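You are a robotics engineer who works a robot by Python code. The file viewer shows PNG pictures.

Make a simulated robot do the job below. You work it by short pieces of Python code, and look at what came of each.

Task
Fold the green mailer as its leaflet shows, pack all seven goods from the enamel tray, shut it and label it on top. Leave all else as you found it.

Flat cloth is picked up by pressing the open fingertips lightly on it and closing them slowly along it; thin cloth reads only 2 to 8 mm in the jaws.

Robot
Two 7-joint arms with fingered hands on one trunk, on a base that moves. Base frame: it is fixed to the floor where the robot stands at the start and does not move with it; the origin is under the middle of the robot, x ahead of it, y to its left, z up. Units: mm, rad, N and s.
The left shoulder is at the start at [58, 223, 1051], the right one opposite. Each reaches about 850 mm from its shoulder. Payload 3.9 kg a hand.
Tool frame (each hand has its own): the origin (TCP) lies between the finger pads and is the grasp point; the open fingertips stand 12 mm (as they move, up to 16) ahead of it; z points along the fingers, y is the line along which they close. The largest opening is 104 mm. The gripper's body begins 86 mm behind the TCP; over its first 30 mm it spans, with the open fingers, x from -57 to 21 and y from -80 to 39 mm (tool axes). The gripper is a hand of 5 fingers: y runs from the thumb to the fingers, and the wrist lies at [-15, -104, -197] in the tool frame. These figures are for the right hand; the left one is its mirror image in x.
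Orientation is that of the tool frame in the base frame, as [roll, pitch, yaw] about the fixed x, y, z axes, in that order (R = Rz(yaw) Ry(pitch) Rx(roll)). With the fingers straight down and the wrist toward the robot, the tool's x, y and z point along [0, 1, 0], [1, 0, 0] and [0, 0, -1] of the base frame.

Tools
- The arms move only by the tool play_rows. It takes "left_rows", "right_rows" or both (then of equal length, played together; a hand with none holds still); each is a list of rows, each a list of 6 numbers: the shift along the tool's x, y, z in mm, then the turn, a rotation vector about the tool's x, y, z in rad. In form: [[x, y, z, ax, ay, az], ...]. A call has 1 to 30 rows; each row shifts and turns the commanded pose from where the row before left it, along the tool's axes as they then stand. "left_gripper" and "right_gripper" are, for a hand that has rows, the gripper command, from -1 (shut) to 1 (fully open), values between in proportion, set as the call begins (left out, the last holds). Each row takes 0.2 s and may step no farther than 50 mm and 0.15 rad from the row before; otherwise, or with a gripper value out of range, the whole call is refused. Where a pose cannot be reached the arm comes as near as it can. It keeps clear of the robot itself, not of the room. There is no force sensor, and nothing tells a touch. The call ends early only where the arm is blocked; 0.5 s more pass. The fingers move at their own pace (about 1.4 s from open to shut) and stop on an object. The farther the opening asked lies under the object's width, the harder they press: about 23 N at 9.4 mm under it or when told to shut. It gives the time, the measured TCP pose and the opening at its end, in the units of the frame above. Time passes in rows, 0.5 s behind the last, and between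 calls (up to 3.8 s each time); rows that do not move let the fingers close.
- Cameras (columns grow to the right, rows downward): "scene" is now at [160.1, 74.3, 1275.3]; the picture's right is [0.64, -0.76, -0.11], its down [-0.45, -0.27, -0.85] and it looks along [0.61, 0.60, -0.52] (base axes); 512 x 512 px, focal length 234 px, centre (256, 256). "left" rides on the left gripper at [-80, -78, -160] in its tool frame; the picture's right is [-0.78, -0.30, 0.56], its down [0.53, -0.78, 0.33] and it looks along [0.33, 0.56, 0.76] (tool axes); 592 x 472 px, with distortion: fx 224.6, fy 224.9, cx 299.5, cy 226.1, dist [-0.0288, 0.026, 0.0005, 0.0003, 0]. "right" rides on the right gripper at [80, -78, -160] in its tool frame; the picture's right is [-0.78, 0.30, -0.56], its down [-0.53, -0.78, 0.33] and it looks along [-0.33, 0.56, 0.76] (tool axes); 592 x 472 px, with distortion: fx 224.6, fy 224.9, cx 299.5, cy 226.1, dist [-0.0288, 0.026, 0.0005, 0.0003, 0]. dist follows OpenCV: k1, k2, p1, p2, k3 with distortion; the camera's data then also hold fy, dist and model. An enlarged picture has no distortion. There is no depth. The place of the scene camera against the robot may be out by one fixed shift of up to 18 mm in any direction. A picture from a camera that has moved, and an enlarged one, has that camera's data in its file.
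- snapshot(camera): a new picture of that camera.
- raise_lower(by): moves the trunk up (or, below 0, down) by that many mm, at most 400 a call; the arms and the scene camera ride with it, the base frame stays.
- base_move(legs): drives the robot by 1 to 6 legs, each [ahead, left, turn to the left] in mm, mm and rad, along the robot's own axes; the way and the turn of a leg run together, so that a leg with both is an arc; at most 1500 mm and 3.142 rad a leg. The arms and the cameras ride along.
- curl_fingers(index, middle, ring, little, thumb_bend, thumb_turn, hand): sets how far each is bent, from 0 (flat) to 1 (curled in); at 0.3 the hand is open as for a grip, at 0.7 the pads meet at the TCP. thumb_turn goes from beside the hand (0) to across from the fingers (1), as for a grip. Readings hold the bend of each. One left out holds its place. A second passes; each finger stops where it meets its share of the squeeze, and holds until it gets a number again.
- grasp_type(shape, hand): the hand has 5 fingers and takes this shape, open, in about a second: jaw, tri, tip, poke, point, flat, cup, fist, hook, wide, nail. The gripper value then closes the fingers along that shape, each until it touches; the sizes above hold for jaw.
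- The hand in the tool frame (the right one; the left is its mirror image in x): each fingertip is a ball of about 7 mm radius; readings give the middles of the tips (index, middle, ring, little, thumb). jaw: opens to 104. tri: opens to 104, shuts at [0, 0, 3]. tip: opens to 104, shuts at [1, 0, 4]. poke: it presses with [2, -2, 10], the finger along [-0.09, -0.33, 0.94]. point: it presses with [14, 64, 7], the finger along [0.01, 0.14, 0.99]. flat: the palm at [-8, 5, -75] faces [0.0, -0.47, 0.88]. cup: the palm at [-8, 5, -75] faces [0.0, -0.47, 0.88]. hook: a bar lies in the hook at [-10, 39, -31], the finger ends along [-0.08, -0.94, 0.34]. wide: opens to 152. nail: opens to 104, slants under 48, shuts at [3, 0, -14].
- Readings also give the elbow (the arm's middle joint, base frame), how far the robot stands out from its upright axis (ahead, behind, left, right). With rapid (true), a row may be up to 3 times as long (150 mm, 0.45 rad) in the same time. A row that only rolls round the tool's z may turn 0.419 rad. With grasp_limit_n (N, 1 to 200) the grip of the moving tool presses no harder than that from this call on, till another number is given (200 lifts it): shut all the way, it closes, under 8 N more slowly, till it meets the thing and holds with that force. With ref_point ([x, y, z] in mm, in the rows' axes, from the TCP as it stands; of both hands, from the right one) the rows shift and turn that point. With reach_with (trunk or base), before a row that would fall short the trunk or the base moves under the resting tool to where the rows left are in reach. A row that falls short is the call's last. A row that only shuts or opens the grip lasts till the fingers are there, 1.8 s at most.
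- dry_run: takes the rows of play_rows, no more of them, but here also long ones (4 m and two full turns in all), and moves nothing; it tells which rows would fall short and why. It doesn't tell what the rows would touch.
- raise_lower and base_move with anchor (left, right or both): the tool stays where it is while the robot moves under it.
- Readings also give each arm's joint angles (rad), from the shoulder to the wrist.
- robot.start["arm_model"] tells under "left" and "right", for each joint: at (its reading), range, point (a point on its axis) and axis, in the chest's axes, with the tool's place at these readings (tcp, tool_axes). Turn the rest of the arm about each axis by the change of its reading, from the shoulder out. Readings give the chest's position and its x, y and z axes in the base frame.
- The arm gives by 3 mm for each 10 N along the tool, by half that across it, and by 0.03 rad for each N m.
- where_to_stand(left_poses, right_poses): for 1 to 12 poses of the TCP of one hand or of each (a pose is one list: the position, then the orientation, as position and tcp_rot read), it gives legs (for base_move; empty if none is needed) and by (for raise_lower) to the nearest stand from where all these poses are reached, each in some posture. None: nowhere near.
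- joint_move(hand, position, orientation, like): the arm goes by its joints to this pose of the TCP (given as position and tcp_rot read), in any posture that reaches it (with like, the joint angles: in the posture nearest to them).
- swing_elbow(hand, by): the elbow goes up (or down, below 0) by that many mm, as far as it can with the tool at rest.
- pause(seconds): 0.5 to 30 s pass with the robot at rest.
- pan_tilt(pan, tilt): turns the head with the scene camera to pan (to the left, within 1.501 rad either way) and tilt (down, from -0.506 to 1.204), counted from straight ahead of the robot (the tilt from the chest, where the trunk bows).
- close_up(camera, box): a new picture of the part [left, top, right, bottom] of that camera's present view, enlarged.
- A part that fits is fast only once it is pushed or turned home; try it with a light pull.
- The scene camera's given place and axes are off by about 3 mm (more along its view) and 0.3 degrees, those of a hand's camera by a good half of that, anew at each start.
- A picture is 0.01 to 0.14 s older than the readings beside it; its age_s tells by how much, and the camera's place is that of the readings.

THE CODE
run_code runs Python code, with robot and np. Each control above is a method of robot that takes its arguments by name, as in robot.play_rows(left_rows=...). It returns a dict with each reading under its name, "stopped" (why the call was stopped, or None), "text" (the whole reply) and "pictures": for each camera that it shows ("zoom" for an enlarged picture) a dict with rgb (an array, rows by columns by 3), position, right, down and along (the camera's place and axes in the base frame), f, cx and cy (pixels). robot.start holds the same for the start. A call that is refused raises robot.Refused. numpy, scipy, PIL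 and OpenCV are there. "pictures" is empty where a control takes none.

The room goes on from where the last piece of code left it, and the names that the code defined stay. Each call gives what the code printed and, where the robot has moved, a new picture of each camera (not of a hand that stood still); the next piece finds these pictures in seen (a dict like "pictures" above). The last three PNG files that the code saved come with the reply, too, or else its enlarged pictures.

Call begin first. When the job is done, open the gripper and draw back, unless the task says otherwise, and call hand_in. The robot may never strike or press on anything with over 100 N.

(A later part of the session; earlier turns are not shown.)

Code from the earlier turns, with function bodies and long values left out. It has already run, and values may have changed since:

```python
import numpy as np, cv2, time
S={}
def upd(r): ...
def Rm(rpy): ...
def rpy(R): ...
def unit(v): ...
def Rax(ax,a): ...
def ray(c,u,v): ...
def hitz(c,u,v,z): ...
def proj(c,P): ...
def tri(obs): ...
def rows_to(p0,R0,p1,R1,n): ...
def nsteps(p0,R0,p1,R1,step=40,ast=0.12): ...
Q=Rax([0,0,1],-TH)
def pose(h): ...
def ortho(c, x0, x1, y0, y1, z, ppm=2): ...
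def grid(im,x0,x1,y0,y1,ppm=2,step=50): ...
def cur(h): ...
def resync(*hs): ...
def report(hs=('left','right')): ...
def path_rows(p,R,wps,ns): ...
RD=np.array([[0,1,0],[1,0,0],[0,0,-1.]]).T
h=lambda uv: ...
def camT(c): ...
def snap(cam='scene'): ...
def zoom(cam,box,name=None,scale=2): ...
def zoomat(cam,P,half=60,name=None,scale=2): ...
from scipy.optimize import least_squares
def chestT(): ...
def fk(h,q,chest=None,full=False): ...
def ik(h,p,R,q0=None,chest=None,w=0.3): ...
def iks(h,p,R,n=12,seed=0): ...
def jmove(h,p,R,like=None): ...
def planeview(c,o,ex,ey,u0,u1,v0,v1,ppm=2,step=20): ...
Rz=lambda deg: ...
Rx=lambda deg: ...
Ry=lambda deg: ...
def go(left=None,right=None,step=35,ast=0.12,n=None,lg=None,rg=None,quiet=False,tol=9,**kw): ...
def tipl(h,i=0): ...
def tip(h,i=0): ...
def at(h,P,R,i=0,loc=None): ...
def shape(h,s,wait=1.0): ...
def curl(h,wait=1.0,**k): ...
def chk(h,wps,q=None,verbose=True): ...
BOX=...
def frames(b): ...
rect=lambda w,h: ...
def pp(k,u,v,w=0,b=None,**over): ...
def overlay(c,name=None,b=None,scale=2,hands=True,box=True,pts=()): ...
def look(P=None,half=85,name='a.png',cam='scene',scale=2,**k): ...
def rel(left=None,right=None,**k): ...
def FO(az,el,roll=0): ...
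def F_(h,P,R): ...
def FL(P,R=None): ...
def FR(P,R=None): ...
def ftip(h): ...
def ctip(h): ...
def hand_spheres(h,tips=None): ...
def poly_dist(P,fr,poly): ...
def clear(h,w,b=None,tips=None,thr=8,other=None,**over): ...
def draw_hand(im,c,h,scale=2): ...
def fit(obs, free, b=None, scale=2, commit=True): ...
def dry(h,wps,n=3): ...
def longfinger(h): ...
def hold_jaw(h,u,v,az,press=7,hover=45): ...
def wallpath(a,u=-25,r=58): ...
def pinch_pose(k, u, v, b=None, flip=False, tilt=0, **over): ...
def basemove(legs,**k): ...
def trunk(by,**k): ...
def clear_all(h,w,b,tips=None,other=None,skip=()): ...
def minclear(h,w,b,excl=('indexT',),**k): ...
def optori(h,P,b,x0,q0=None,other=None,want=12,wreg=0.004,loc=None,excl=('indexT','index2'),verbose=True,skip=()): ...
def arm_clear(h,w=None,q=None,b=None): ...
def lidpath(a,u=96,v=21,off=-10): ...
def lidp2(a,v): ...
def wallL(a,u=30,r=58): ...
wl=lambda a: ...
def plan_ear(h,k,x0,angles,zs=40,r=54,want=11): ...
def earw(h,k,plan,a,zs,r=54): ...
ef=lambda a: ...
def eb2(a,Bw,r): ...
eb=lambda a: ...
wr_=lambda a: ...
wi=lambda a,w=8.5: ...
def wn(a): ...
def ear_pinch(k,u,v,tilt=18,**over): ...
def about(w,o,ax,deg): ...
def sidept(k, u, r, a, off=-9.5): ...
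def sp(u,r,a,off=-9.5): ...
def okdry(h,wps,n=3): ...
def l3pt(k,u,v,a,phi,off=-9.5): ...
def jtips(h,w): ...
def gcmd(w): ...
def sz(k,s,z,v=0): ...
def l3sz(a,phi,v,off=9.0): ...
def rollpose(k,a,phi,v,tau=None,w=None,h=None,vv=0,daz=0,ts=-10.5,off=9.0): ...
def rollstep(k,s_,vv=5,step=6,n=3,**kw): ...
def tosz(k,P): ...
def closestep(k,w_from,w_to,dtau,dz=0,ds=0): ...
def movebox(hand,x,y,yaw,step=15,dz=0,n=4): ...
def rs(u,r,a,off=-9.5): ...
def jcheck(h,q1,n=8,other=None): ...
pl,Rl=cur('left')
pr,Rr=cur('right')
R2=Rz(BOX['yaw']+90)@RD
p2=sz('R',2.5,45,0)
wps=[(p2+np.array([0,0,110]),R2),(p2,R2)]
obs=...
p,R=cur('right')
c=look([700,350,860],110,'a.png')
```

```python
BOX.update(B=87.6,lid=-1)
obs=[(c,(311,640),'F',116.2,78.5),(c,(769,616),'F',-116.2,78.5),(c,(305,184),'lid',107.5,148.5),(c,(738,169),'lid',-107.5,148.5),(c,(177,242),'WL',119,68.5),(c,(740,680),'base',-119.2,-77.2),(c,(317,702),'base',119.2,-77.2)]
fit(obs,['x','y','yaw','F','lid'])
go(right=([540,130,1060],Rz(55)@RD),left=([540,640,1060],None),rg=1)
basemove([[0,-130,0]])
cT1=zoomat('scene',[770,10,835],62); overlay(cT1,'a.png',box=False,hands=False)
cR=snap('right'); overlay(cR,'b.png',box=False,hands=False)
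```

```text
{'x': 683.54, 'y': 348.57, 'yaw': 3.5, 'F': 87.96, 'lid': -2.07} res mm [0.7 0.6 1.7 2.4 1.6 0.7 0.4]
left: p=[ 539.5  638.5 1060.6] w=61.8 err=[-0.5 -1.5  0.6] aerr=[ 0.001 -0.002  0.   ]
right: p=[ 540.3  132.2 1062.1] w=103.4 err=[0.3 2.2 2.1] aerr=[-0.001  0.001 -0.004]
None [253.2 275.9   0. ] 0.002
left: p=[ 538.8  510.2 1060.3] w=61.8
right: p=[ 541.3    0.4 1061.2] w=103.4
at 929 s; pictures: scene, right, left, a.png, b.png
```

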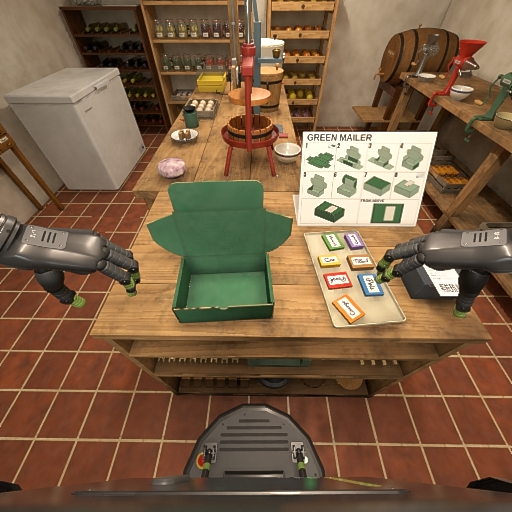

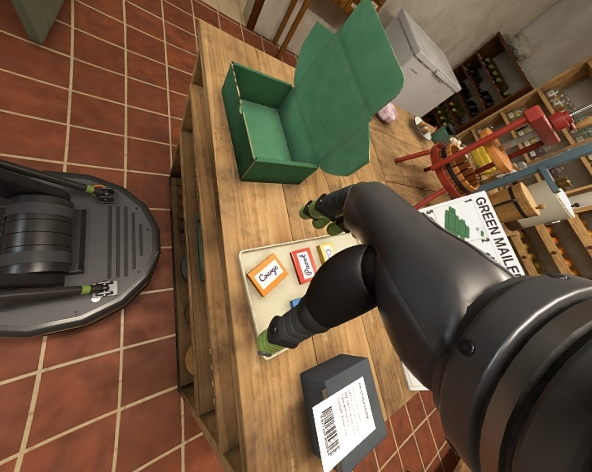

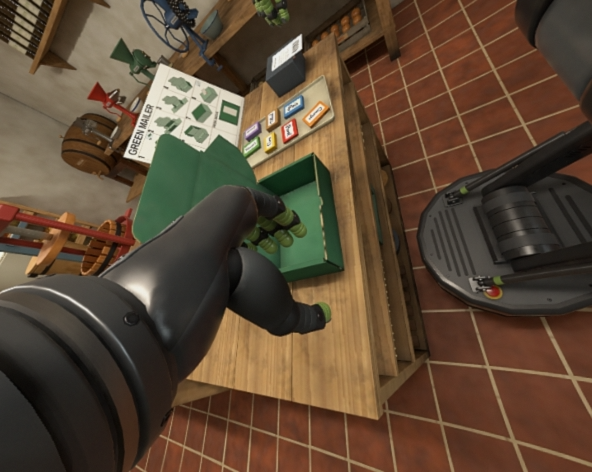

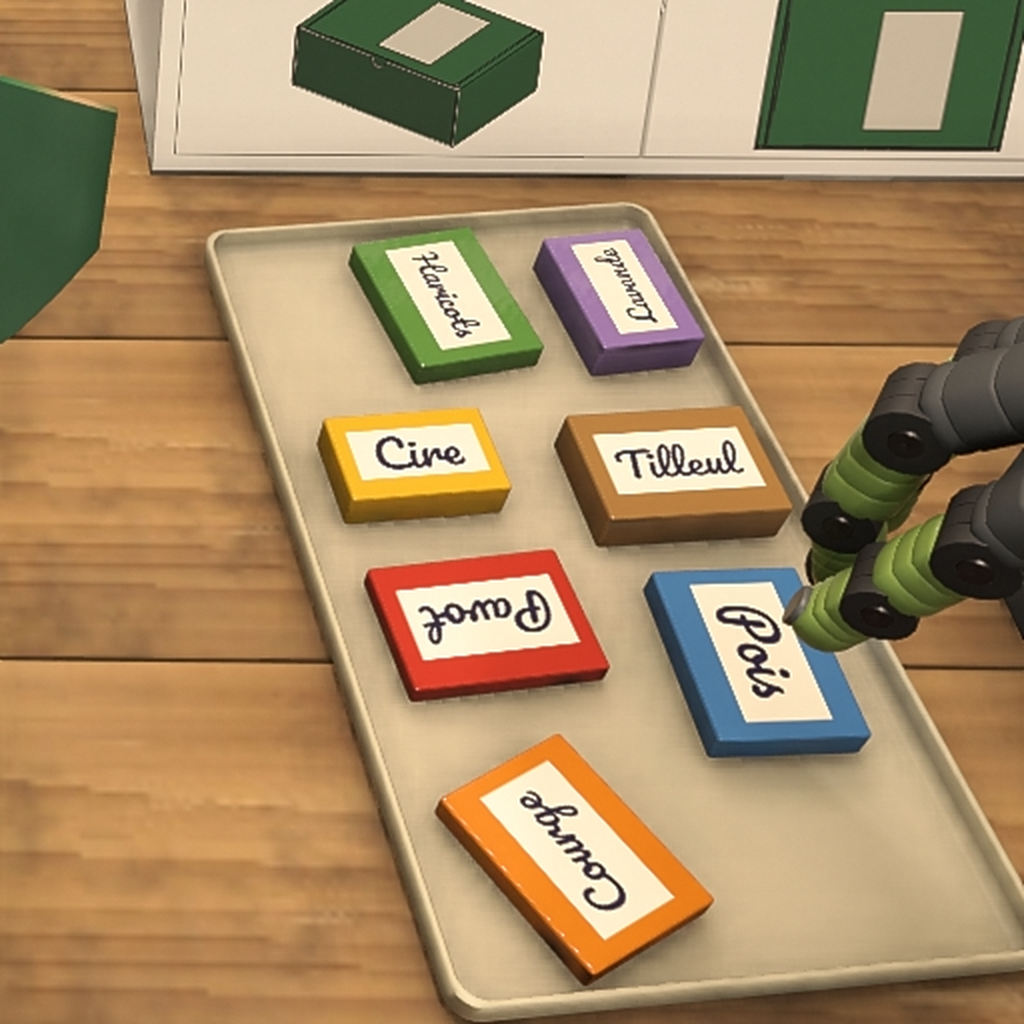

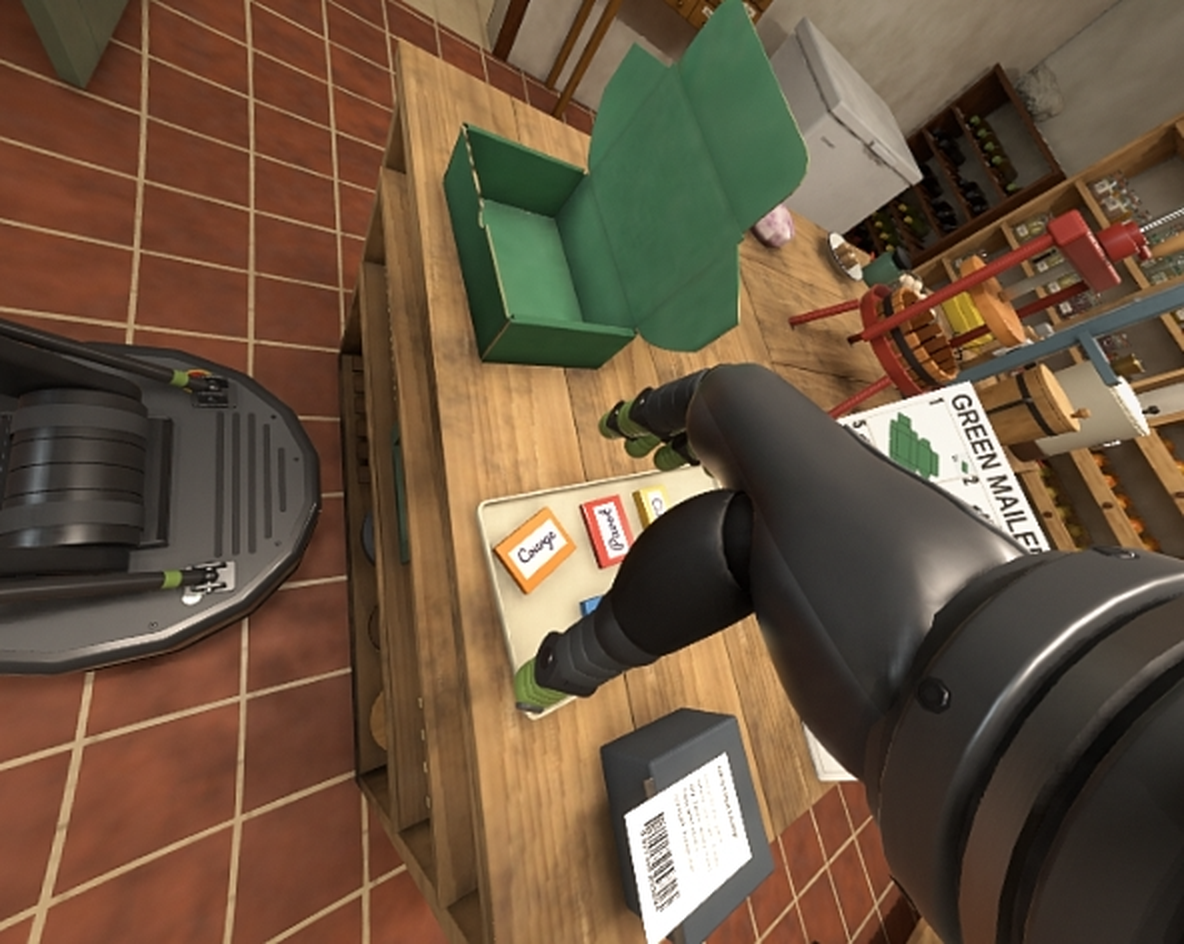

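```python
w=([700,-190,1040],Rz(10)@RD); okdry('right',w); go(right=w)
cT1=zoomat('scene',[770,10,835],62); overlay(cT1,'a.png',box=False,hands=False)
cT2=zoomat('right',[770,10,835],120); overlay(cT2,'b.png',box=False,hands=False)
im=ortho(cT2,580,960,-130,130,835,ppm=3); grid(im,580,960,-130,130,ppm=3).save('c.png')
```

```text
right: p=[ 701.3 -189.  1038. ] w=103.4 err=[ 1.3  1.  -2. ] aerr=[ 0.001 -0.    -0.   ]
at 931 s; pictures: scene, right, a.png, b.png, c.png
```

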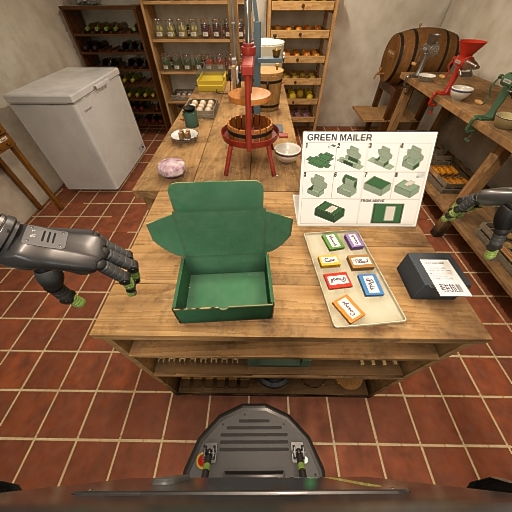

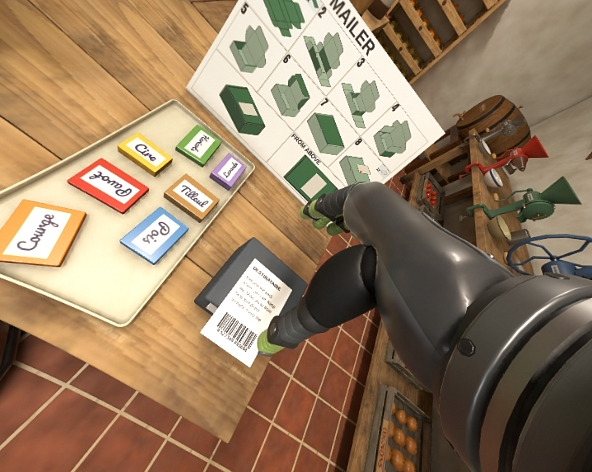

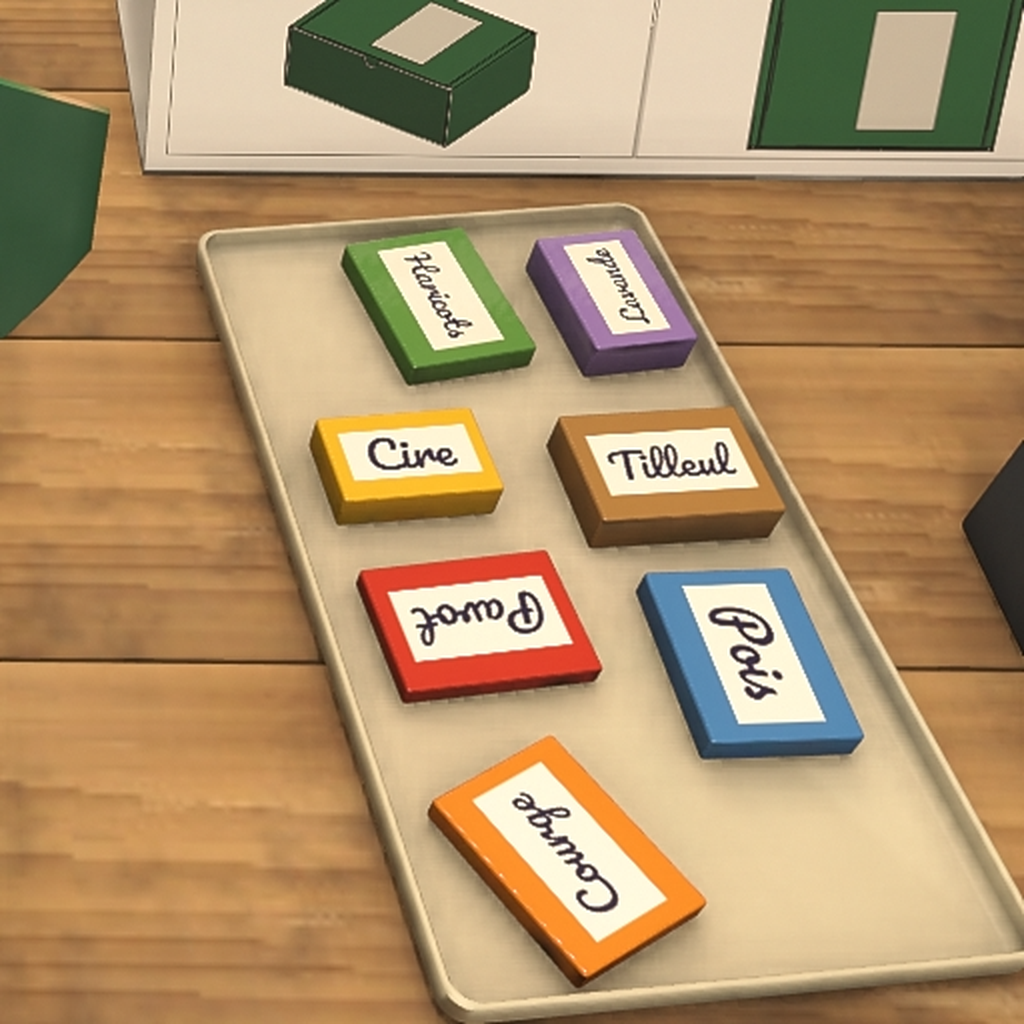

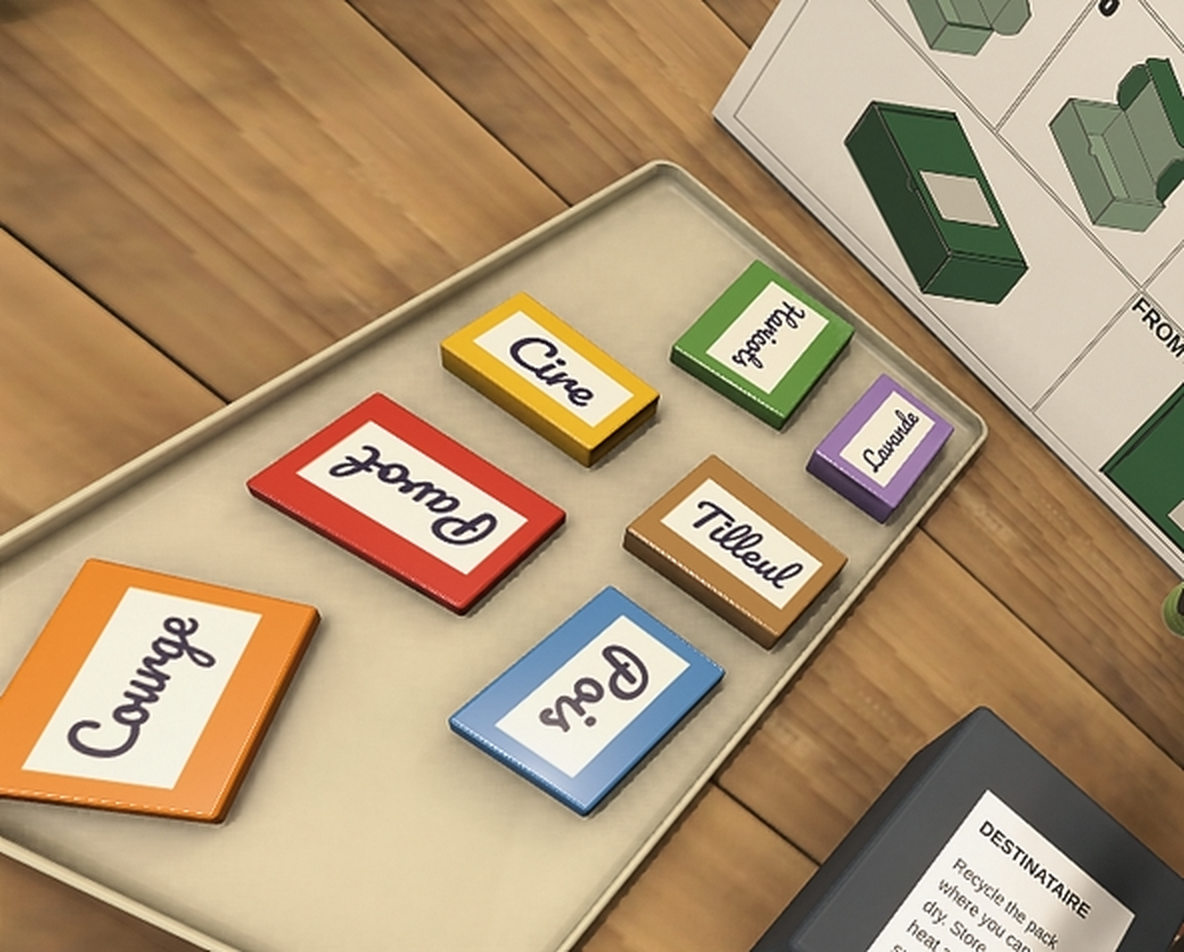

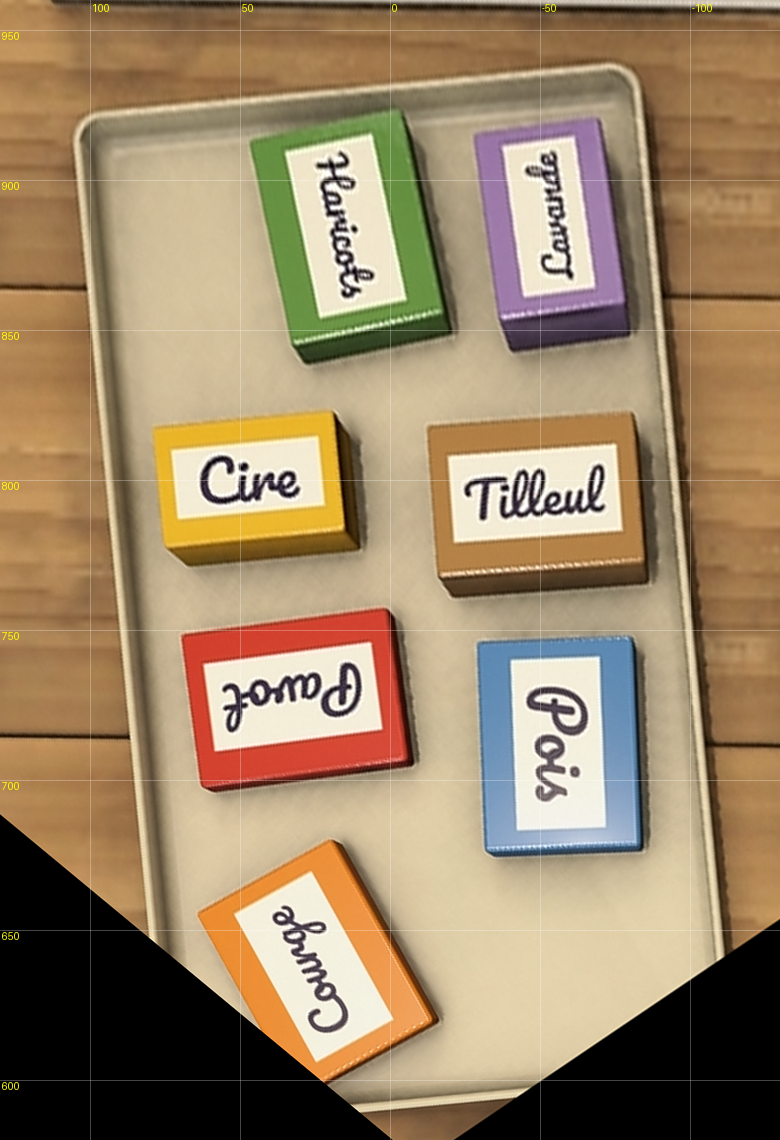

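```python
GO={'Haricots':([(346,247),(463,228),(535,348),(411,369)],[(757,260),(854,322),(781,417),(671,349)],{3:(407,384),2:(529,364)}),
'Lavande':([(533,239),(635,229),(696,338),(591,348)],[(883,375),(953,427),(889,507),(812,452)],{3:(585,376),2:(684,365)}),
'Cire':([(316,419),(472,408),(503,488),(342,499)],[(524,292),(659,395),(588,451),(441,343)],{3:(337,524),2:(495,513)}),
'Tilleul':([(557,417),(734,407),(785,510),(601,520)],[(713,456),(847,558),(777,633),(626,530)],{3:(590,547),2:(772,537)}),
'Pavot':([(361,570),(548,550),(602,669),(407,691)],[(377,392),(565,514),(459,606),(247,484)],{3:(403,702),2:(596,680)}),
'Pois':([(644,573),(789,568),(863,738),(708,743)],[(610,586),(724,670),(585,809),(450,718)],{3:(701,758),2:(854,752)}),
'Courge':([(432,802),(552,736),(705,902),(584,975)],[(90,558),(319,607),(220,819),None],{3:(578,985)})}
def gcorners(g,z=None):
    R=Rz(g['yaw']); return [np.array([g['x'],g['y'],g['top'] if z is None else z])+R@np.array([a*g['dx']/2,b*g['dy']/2,0]) for a,b in ((1,1),(1,-1),(-1,-1),(-1,1))]
G={}
for k,(A,B_,Bo) in GO.items():
    p0=np.mean([hitz(cT1,u/2,v/2,835) for u,v in A],0); keys=['x','y','yaw','dx','dy','top','bot']
    def f(x):
        g=dict(zip(keys,x)); C=gcorners(g); Cb=gcorners(g,g['bot']); out=[]
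        for c_,pts,CC in ((cT1,enumerate(A),C),(cT2,enumerate(B_),C),(cT1,Bo.items(),Cb)):
            for i,uv in pts:
                if uv is None: continue
                z=(CC[i]-c_['position'])@c_['along']; out+=list((proj(c_,CC[i])[0]-((np.array(uv)+.5)/2-.5))*z/c_['f'])
        return np.array(out)
    s=least_squares(f,[p0[0],p0[1],5,55,55,835,823]); G[k]={a:round(float(b),1) for a,b in zip(keys,s.x)}
    print(k,G[k],'h %.1f'%(s.x[5]-s.x[6]),'rms %.2f'%np.sqrt((s.fun**2).mean()))
print([ (tri([(cT1,a[0]/2,a[1]/2),(cT2,b[0]/2,b[1]/2)])[0].round(1)) for a,b in [((205,238),(657,163)),((632,207),(985,425))]])
```

```text
Haricots {'x': 881.7, 'y': 14.2, 'yaw': 12.0, 'dx': 69.8, 'dy': 50.5, 'top': 836.4, 'bot': 826.1} h 10.3 rms 1.13
Lavande {'x': 880.1, 'y': -54.2, 'yaw': 7.4, 'dx': 61.7, 'dy': 41.2, 'top': 842.2, 'bot': 826.7} h 15.5 rms 0.77
Cire {'x': 796.5, 'y': 43.9, 'yaw': 4.8, 'dx': 39.2, 'dy': 59.4, 'top': 840.3, 'bot': 825.1} h 15.2 rms 0.70
Tilleul {'x': 790.5, 'y': -50.4, 'yaw': 4.3, 'dx': 49.2, 'dy': 67.2, 'top': 842.2, 'bot': 826.0} h 16.2 rms 0.88
Pavot {'x': 726.8, 'y': 31.8, 'yaw': 7.4, 'dx': 50.9, 'dy': 69.0, 'top': 833.9, 'bot': 825.6} h 8.3 rms 0.78
Pois {'x': 710.8, 'y': -57.0, 'yaw': 2.1, 'dx': 69.3, 'dy': 51.3, 'top': 836.6, 'bot': 826.8} h 9.8 rms 0.91
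Courge {'x': 637.1, 'y': 24.1, 'yaw': 29.6, 'dx': 69.5, 'dy': 51.5, 'top': 833.7, 'bot': 826.9} h 6.8 rms 0.89
[array([913.5, 103.1, 835.8]), array([935.7, -79.3, 834.4])]
at 931 s; pictures: none, as the robot has not moved
```

```python
go(right=([620,-40,1000],Rz(40)@RD))
shape('right','tri',1.0)
for w in (104,64,50):
    go(right=cur('right'),rg=gcmd(w),n=6,quiet=True); upd(robot.pause(seconds=0.6)); print(w,S['right_gripper_width'],S['right_fingertips'])
PK={'Courge':119.6,'Pavot':7.4,'Pois':92.1,'Tilleul':4.3,'Cire':4.8,'Lavande':7.4,'Haricots':102}
for k,az in PK.items():
    g=G[k]; print(k,end=' '); chk('right',([g['x'],g['y'],836],Rz(az)@RD))
for u in (40,-40):
    P=pp('base',u,-5); chk('right',([P[0],P[1],835],Rz(BOX['yaw'])@RD))
c=zoomat('scene',pose('right')[0]+np.array([0,0,40]),70); overlay(c,'a.png',box=False)
```

```text
right: p=[ 619.9  -36.3 1000.4] w=103.4 err=[-0.1  3.7  0.4] aerr=[-0.001  0.001  0.004]
104 102.4 [[7.6, 59.8, 3.1], [-9.2, 59.2, 3.8], [-25.2, -7.5, -54.7], [-37.0, -8.2, -61.0], [0.4, -60.0, 1.1]]
64 65.6 [[8.8, 39.2, 3.7], [-8.8, 39.0, 3.9], [-25.2, -6.7, -56.6], [-36.0, -8.1, -62.1], [-0.6, -39.7, 3.0]]
50 50.0 [[9.2, 32.6, 4.0], [-8.6, 31.4, 4.0], [-24.9, -6.6, -55.4], [-36.3, -7.7, -60.5], [-0.6, -33.0, 3.2]]
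Courge right [637.  24. 836.] err 0.0 [ 0.85  0.9  -1.04  1.54  1.79 -1.48 -1.6 ] margin 0.53 elbow [ 435. -200. 1069.]
Pavot right [727.  32. 836.] err 0.0 [ 0.64  0.91 -0.92  1.9   0.58 -1.09  0.78] margin 0.62 elbow [ 402. -202. 1040.]
Pois right [711. -57. 836.] err 0.0 [ 0.84  0.92 -0.89  1.24  1.8  -1.39 -1.5 ] margin 0.61 elbow [ 432. -203. 1071.]
Tilleul right [790. -50. 836.] err 0.0 [ 0.74  0.93 -0.91  1.59  0.78 -0.94  0.55] margin 0.92 elbow [ 416. -206. 1059.]
Cire right [796.  44. 836.] err 0.0 [ 0.78  0.74 -0.95  1.63  0.61 -1.09  0.71] margin 0.88 elbow [ 451. -162. 1033.]
Lavande right [880. -54. 836.] err 0.0 [ 0.99  0.72 -1.03  1.12  0.98 -0.85  0.24] margin 1.09 elbow [ 486. -156. 1070.]
Haricots right [882.  14. 836.] err 36.5 [ 1.3   0.25 -1.23  0.13  1.86 -1.44 -2.01] margin 0.09 elbow [ 579.  -16. 1123.]
right [676. 388. 835.] err 0.0 [ 0.83 -0.02 -1.31  1.56  0.16 -1.59  1.27] margin 0.38 elbow [508.  74. 986.]
right [681. 308. 835.] err 0.0 [ 0.84  0.22 -1.31  1.77  0.24 -1.57  1.27] margin 0.44 elbow [509.  -6. 992.]
at 942 s; pictures: scene, right, a.png
```

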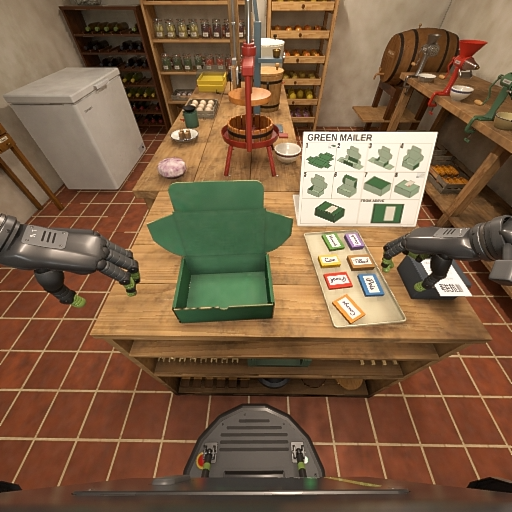

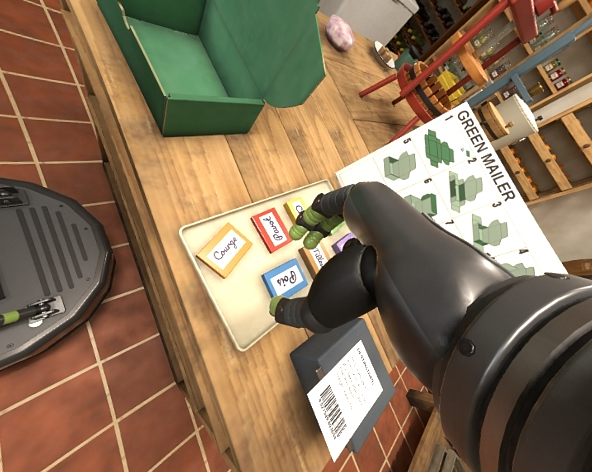

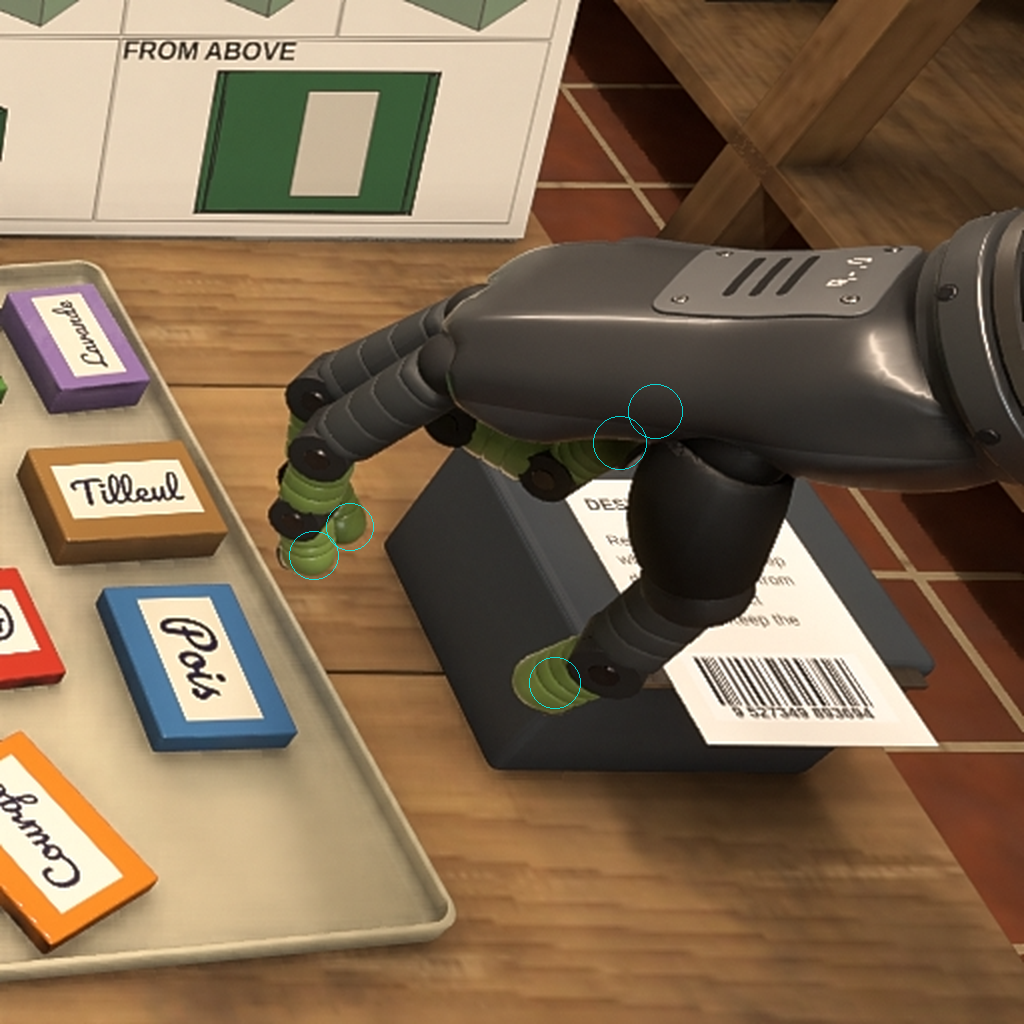

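```python
FLOORT=824.5
def gpose(k,az,z,tilt=0):
    g=G[k]; R=Rz(az)@RD@Ry(tilt)
    return (np.array([g['x'],g['y'],z])-2*R[:,1],R)
def gw(k,az):
    g=G[k]; d=abs(((az-g['yaw'])+90)%180-90); return g['dx'] if d<45 else g['dy']
def glook(k,name='a.png',cam='right',half=70):
    g=G[k]; c=zoomat(cam,[g['x'],g['y'],g['top']+10],half); overlay(c,name,box=False,pts=gcorners(g)); return c
def hover(k,az,slack=14,tilt=0,z=872):
    w=gpose(k,az,z,tilt); p,R=cur('right')
    wps=[(np.array([w[0][0],w[0][1],max(930,z)]),w[1]),w]
    okdry('right',wps); go(right=wps,rg=gcmd(gw(k,az)+slack),step=35,ast=0.14)
hover('Courge',119.6)
glook('Courge'); glook('Courge','b.png','scene',35)
```

```text
right: p=[637.7  24.8 871. ] w=65.9 err=[-0.4  2.5 -1. ] aerr=[-0.     0.002 -0.001]
at 945 s; pictures: scene, right, a.png, b.png
```

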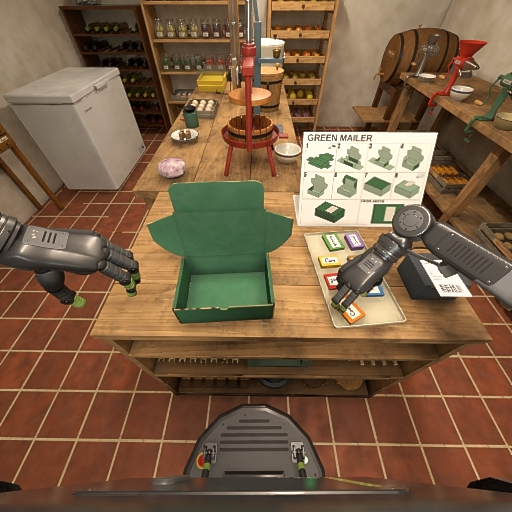

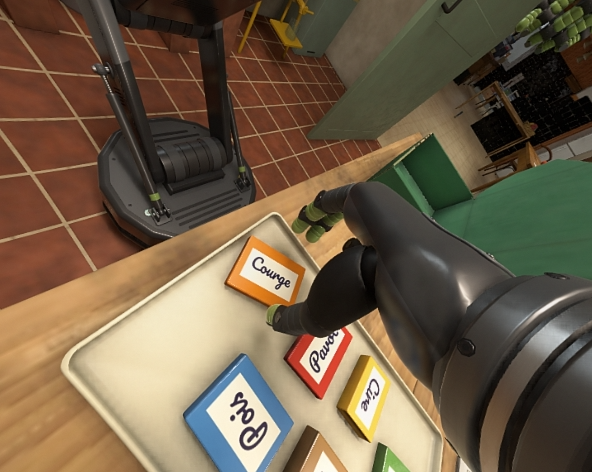

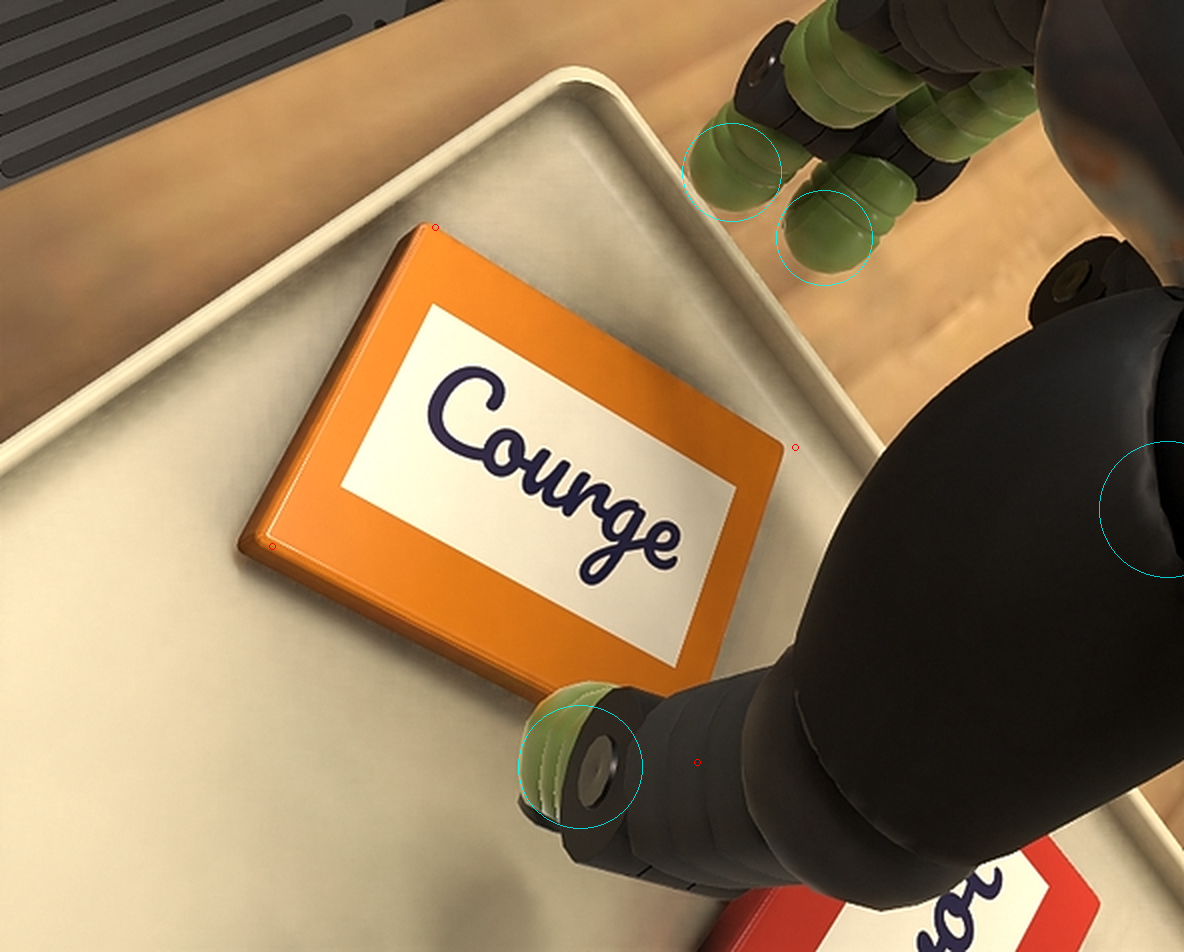

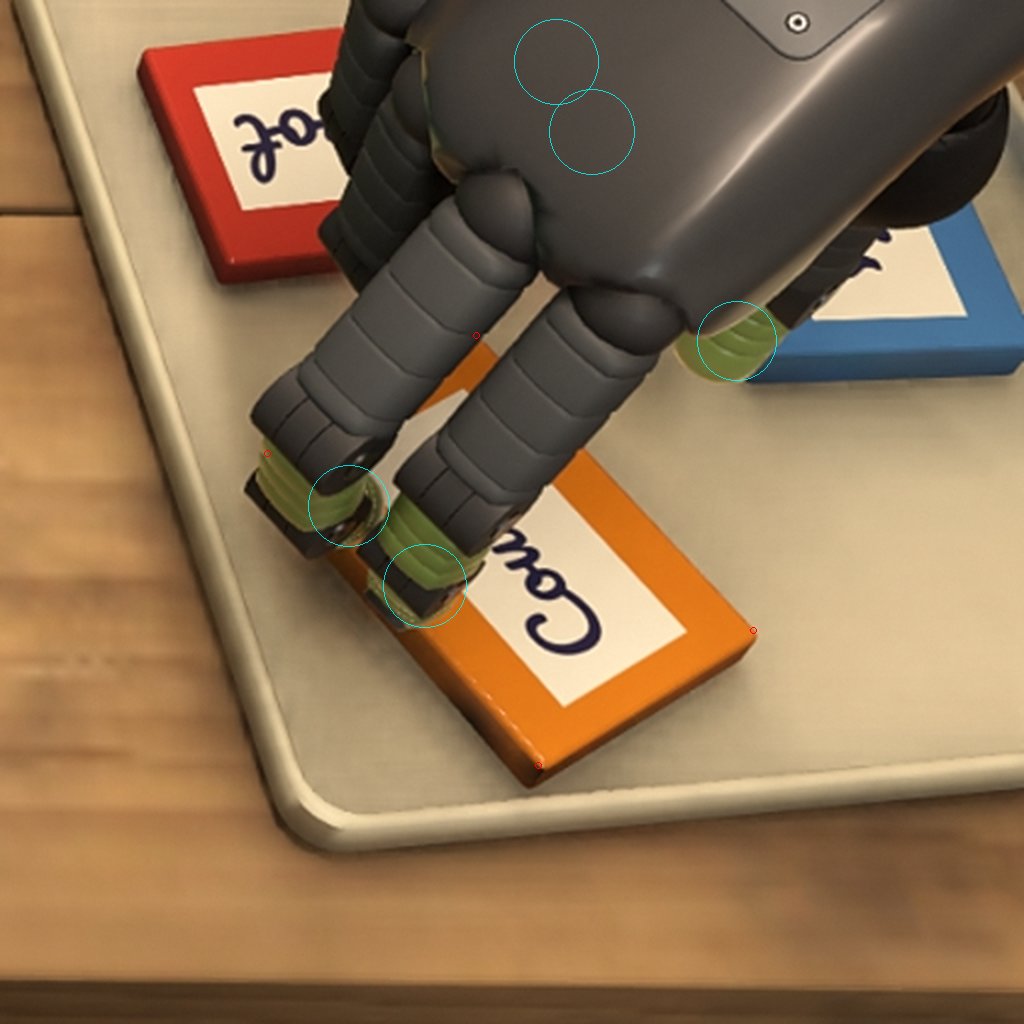

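```python
def descend(h,zs,thr=1.6):
    p,R=cur(h); e0=None
    for z in zs:
        go(**{h:([p[0],p[1],z],R)},step=12,n=2,quiet=True); e=pose(h)[0][2]-z
        print('z',z,'err %.1f'%e,end=' | ')
        if e0 is None: e0=e
        elif e-e0>thr: print('contact'); return True
    print(); return False
descend('right',[844,840,838,836,834.5,833])
print(S['right_fingertips'])
c=zoomat('right',[G['Courge']['x'],G['Courge']['y'],832],60); overlay(c,'a.png',box=False,hands=False)
c=zoomat('left',[G['Courge']['x'],G['Courge']['y'],832],22); overlay(c,'b.png',box=False,hands=False)
```

```text
z 844 err 1.5 | z 840 err -0.2 | z 838 err -1.0 | z 836 err 1.8 | z 834.5 err 2.9 | z 833 err 2.1 | 
[[8.9, 39.5, 3.1], [-9.4, 39.5, 3.8], [-24.9, -6.6, -55.4], [-36.3, -7.7, -60.5], [-0.7, -39.3, 3.2]]
at 951 s; pictures: scene, right, a.png, b.png
```

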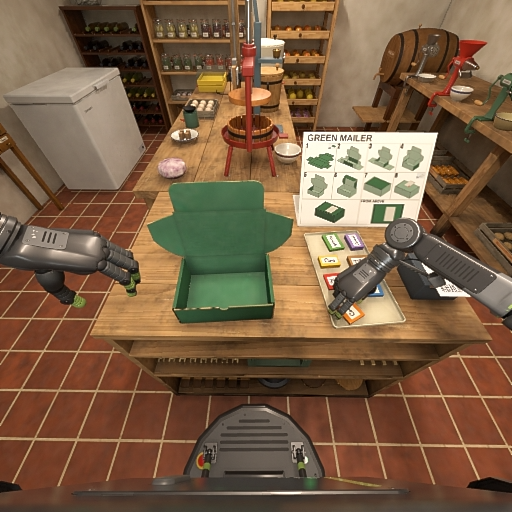

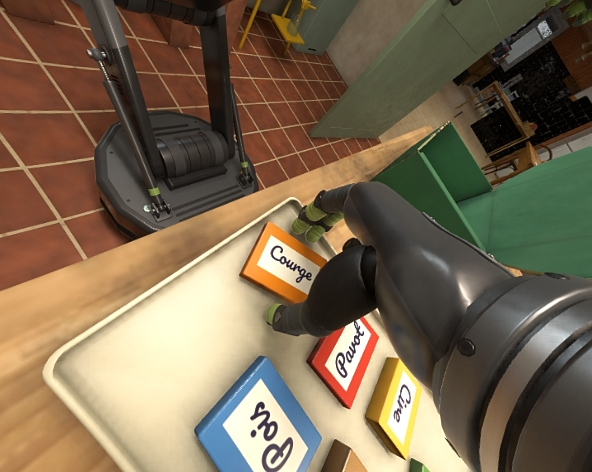

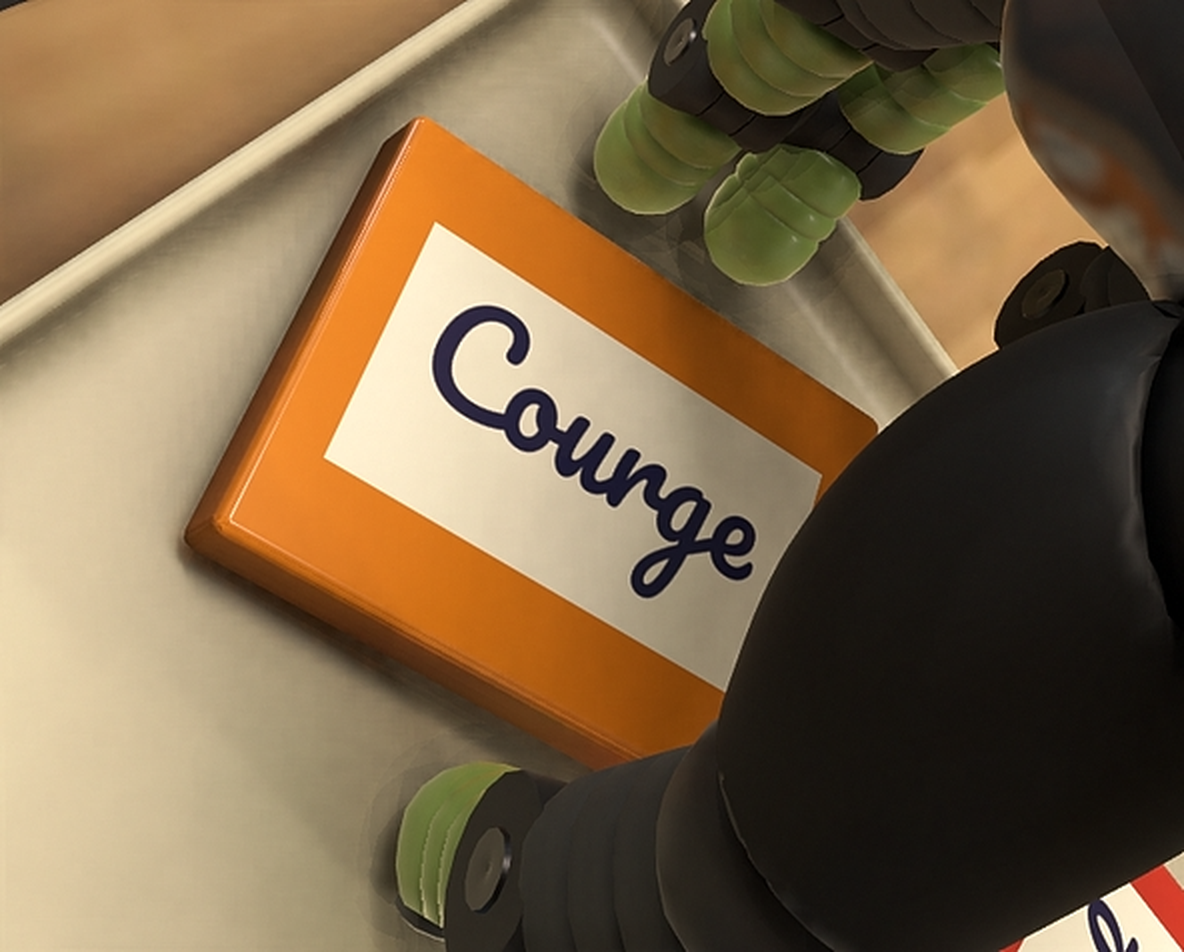

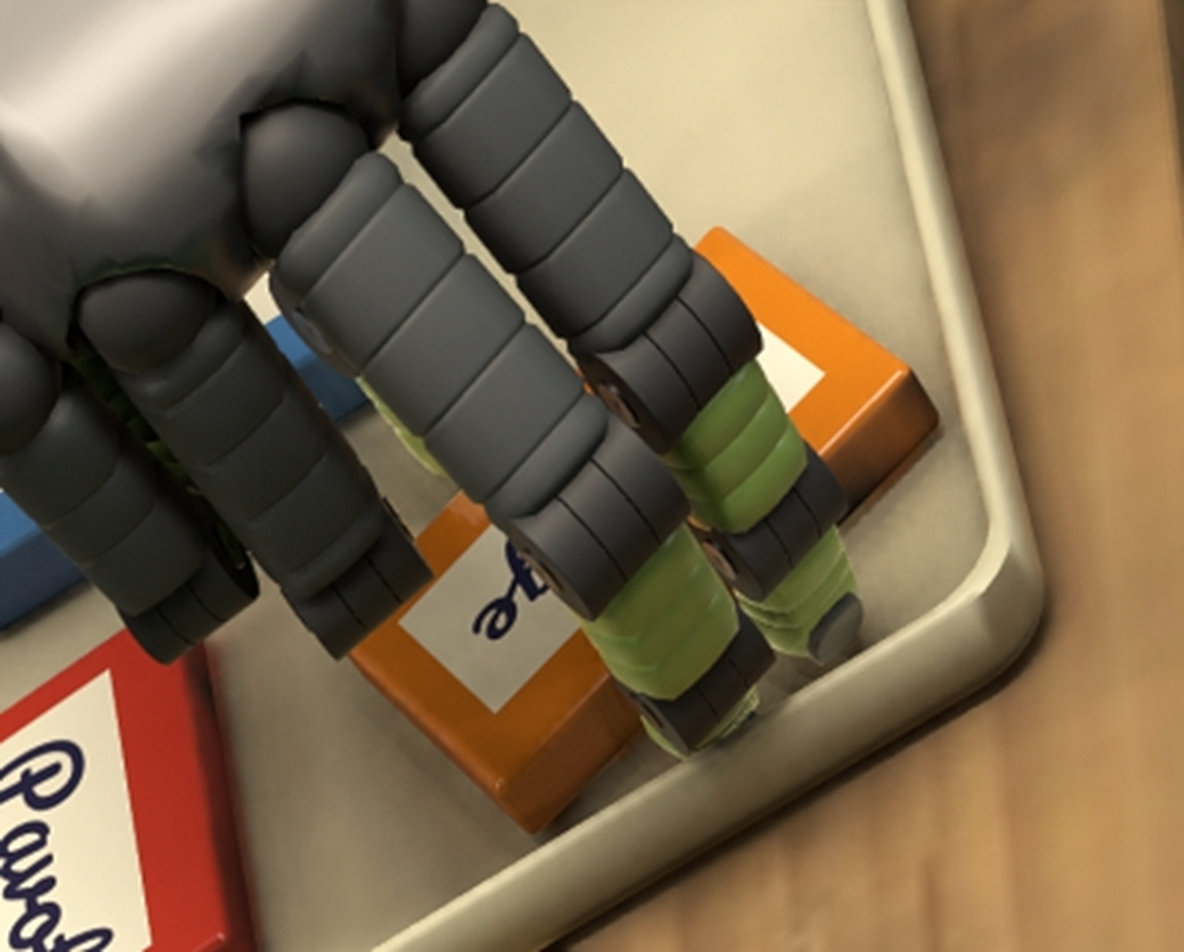

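```python
HELD={}
def grip_lift(k,lim=10,dz0=0):
    p,R=cur('right'); p=p+np.array([0,0,dz0])
    go(right=(p,R),rg=-1,n=5,grasp_limit_n=lim,quiet=True); z0=pose('right')[0][2]; w0=S['right_gripper_width']
    go(right=(p+np.array([0,0,30]),R),step=8,quiet=True)
    print(k,'gripped at z %.1f w %.1f, lifted w %.1f'%(z0,w0,S['right_gripper_width']))
    HELD.update(k=k,z=z0)
    assert abs(S['right_gripper_width']-w0)<4 and w0>25
grip_lift('Courge',dz0=1)
p=pose('right')[0]
c=zoomat('right',p,60); overlay(c,'a.png',box=False,hands=False)
c=zoomat('left',p,30); overlay(c,'b.png',box=False,hands=False)
```

```text
Courge gripped at z 834.9 w 47.0, lifted w 45.9
at 953 s; pictures: scene, right, a.png, b.png
```

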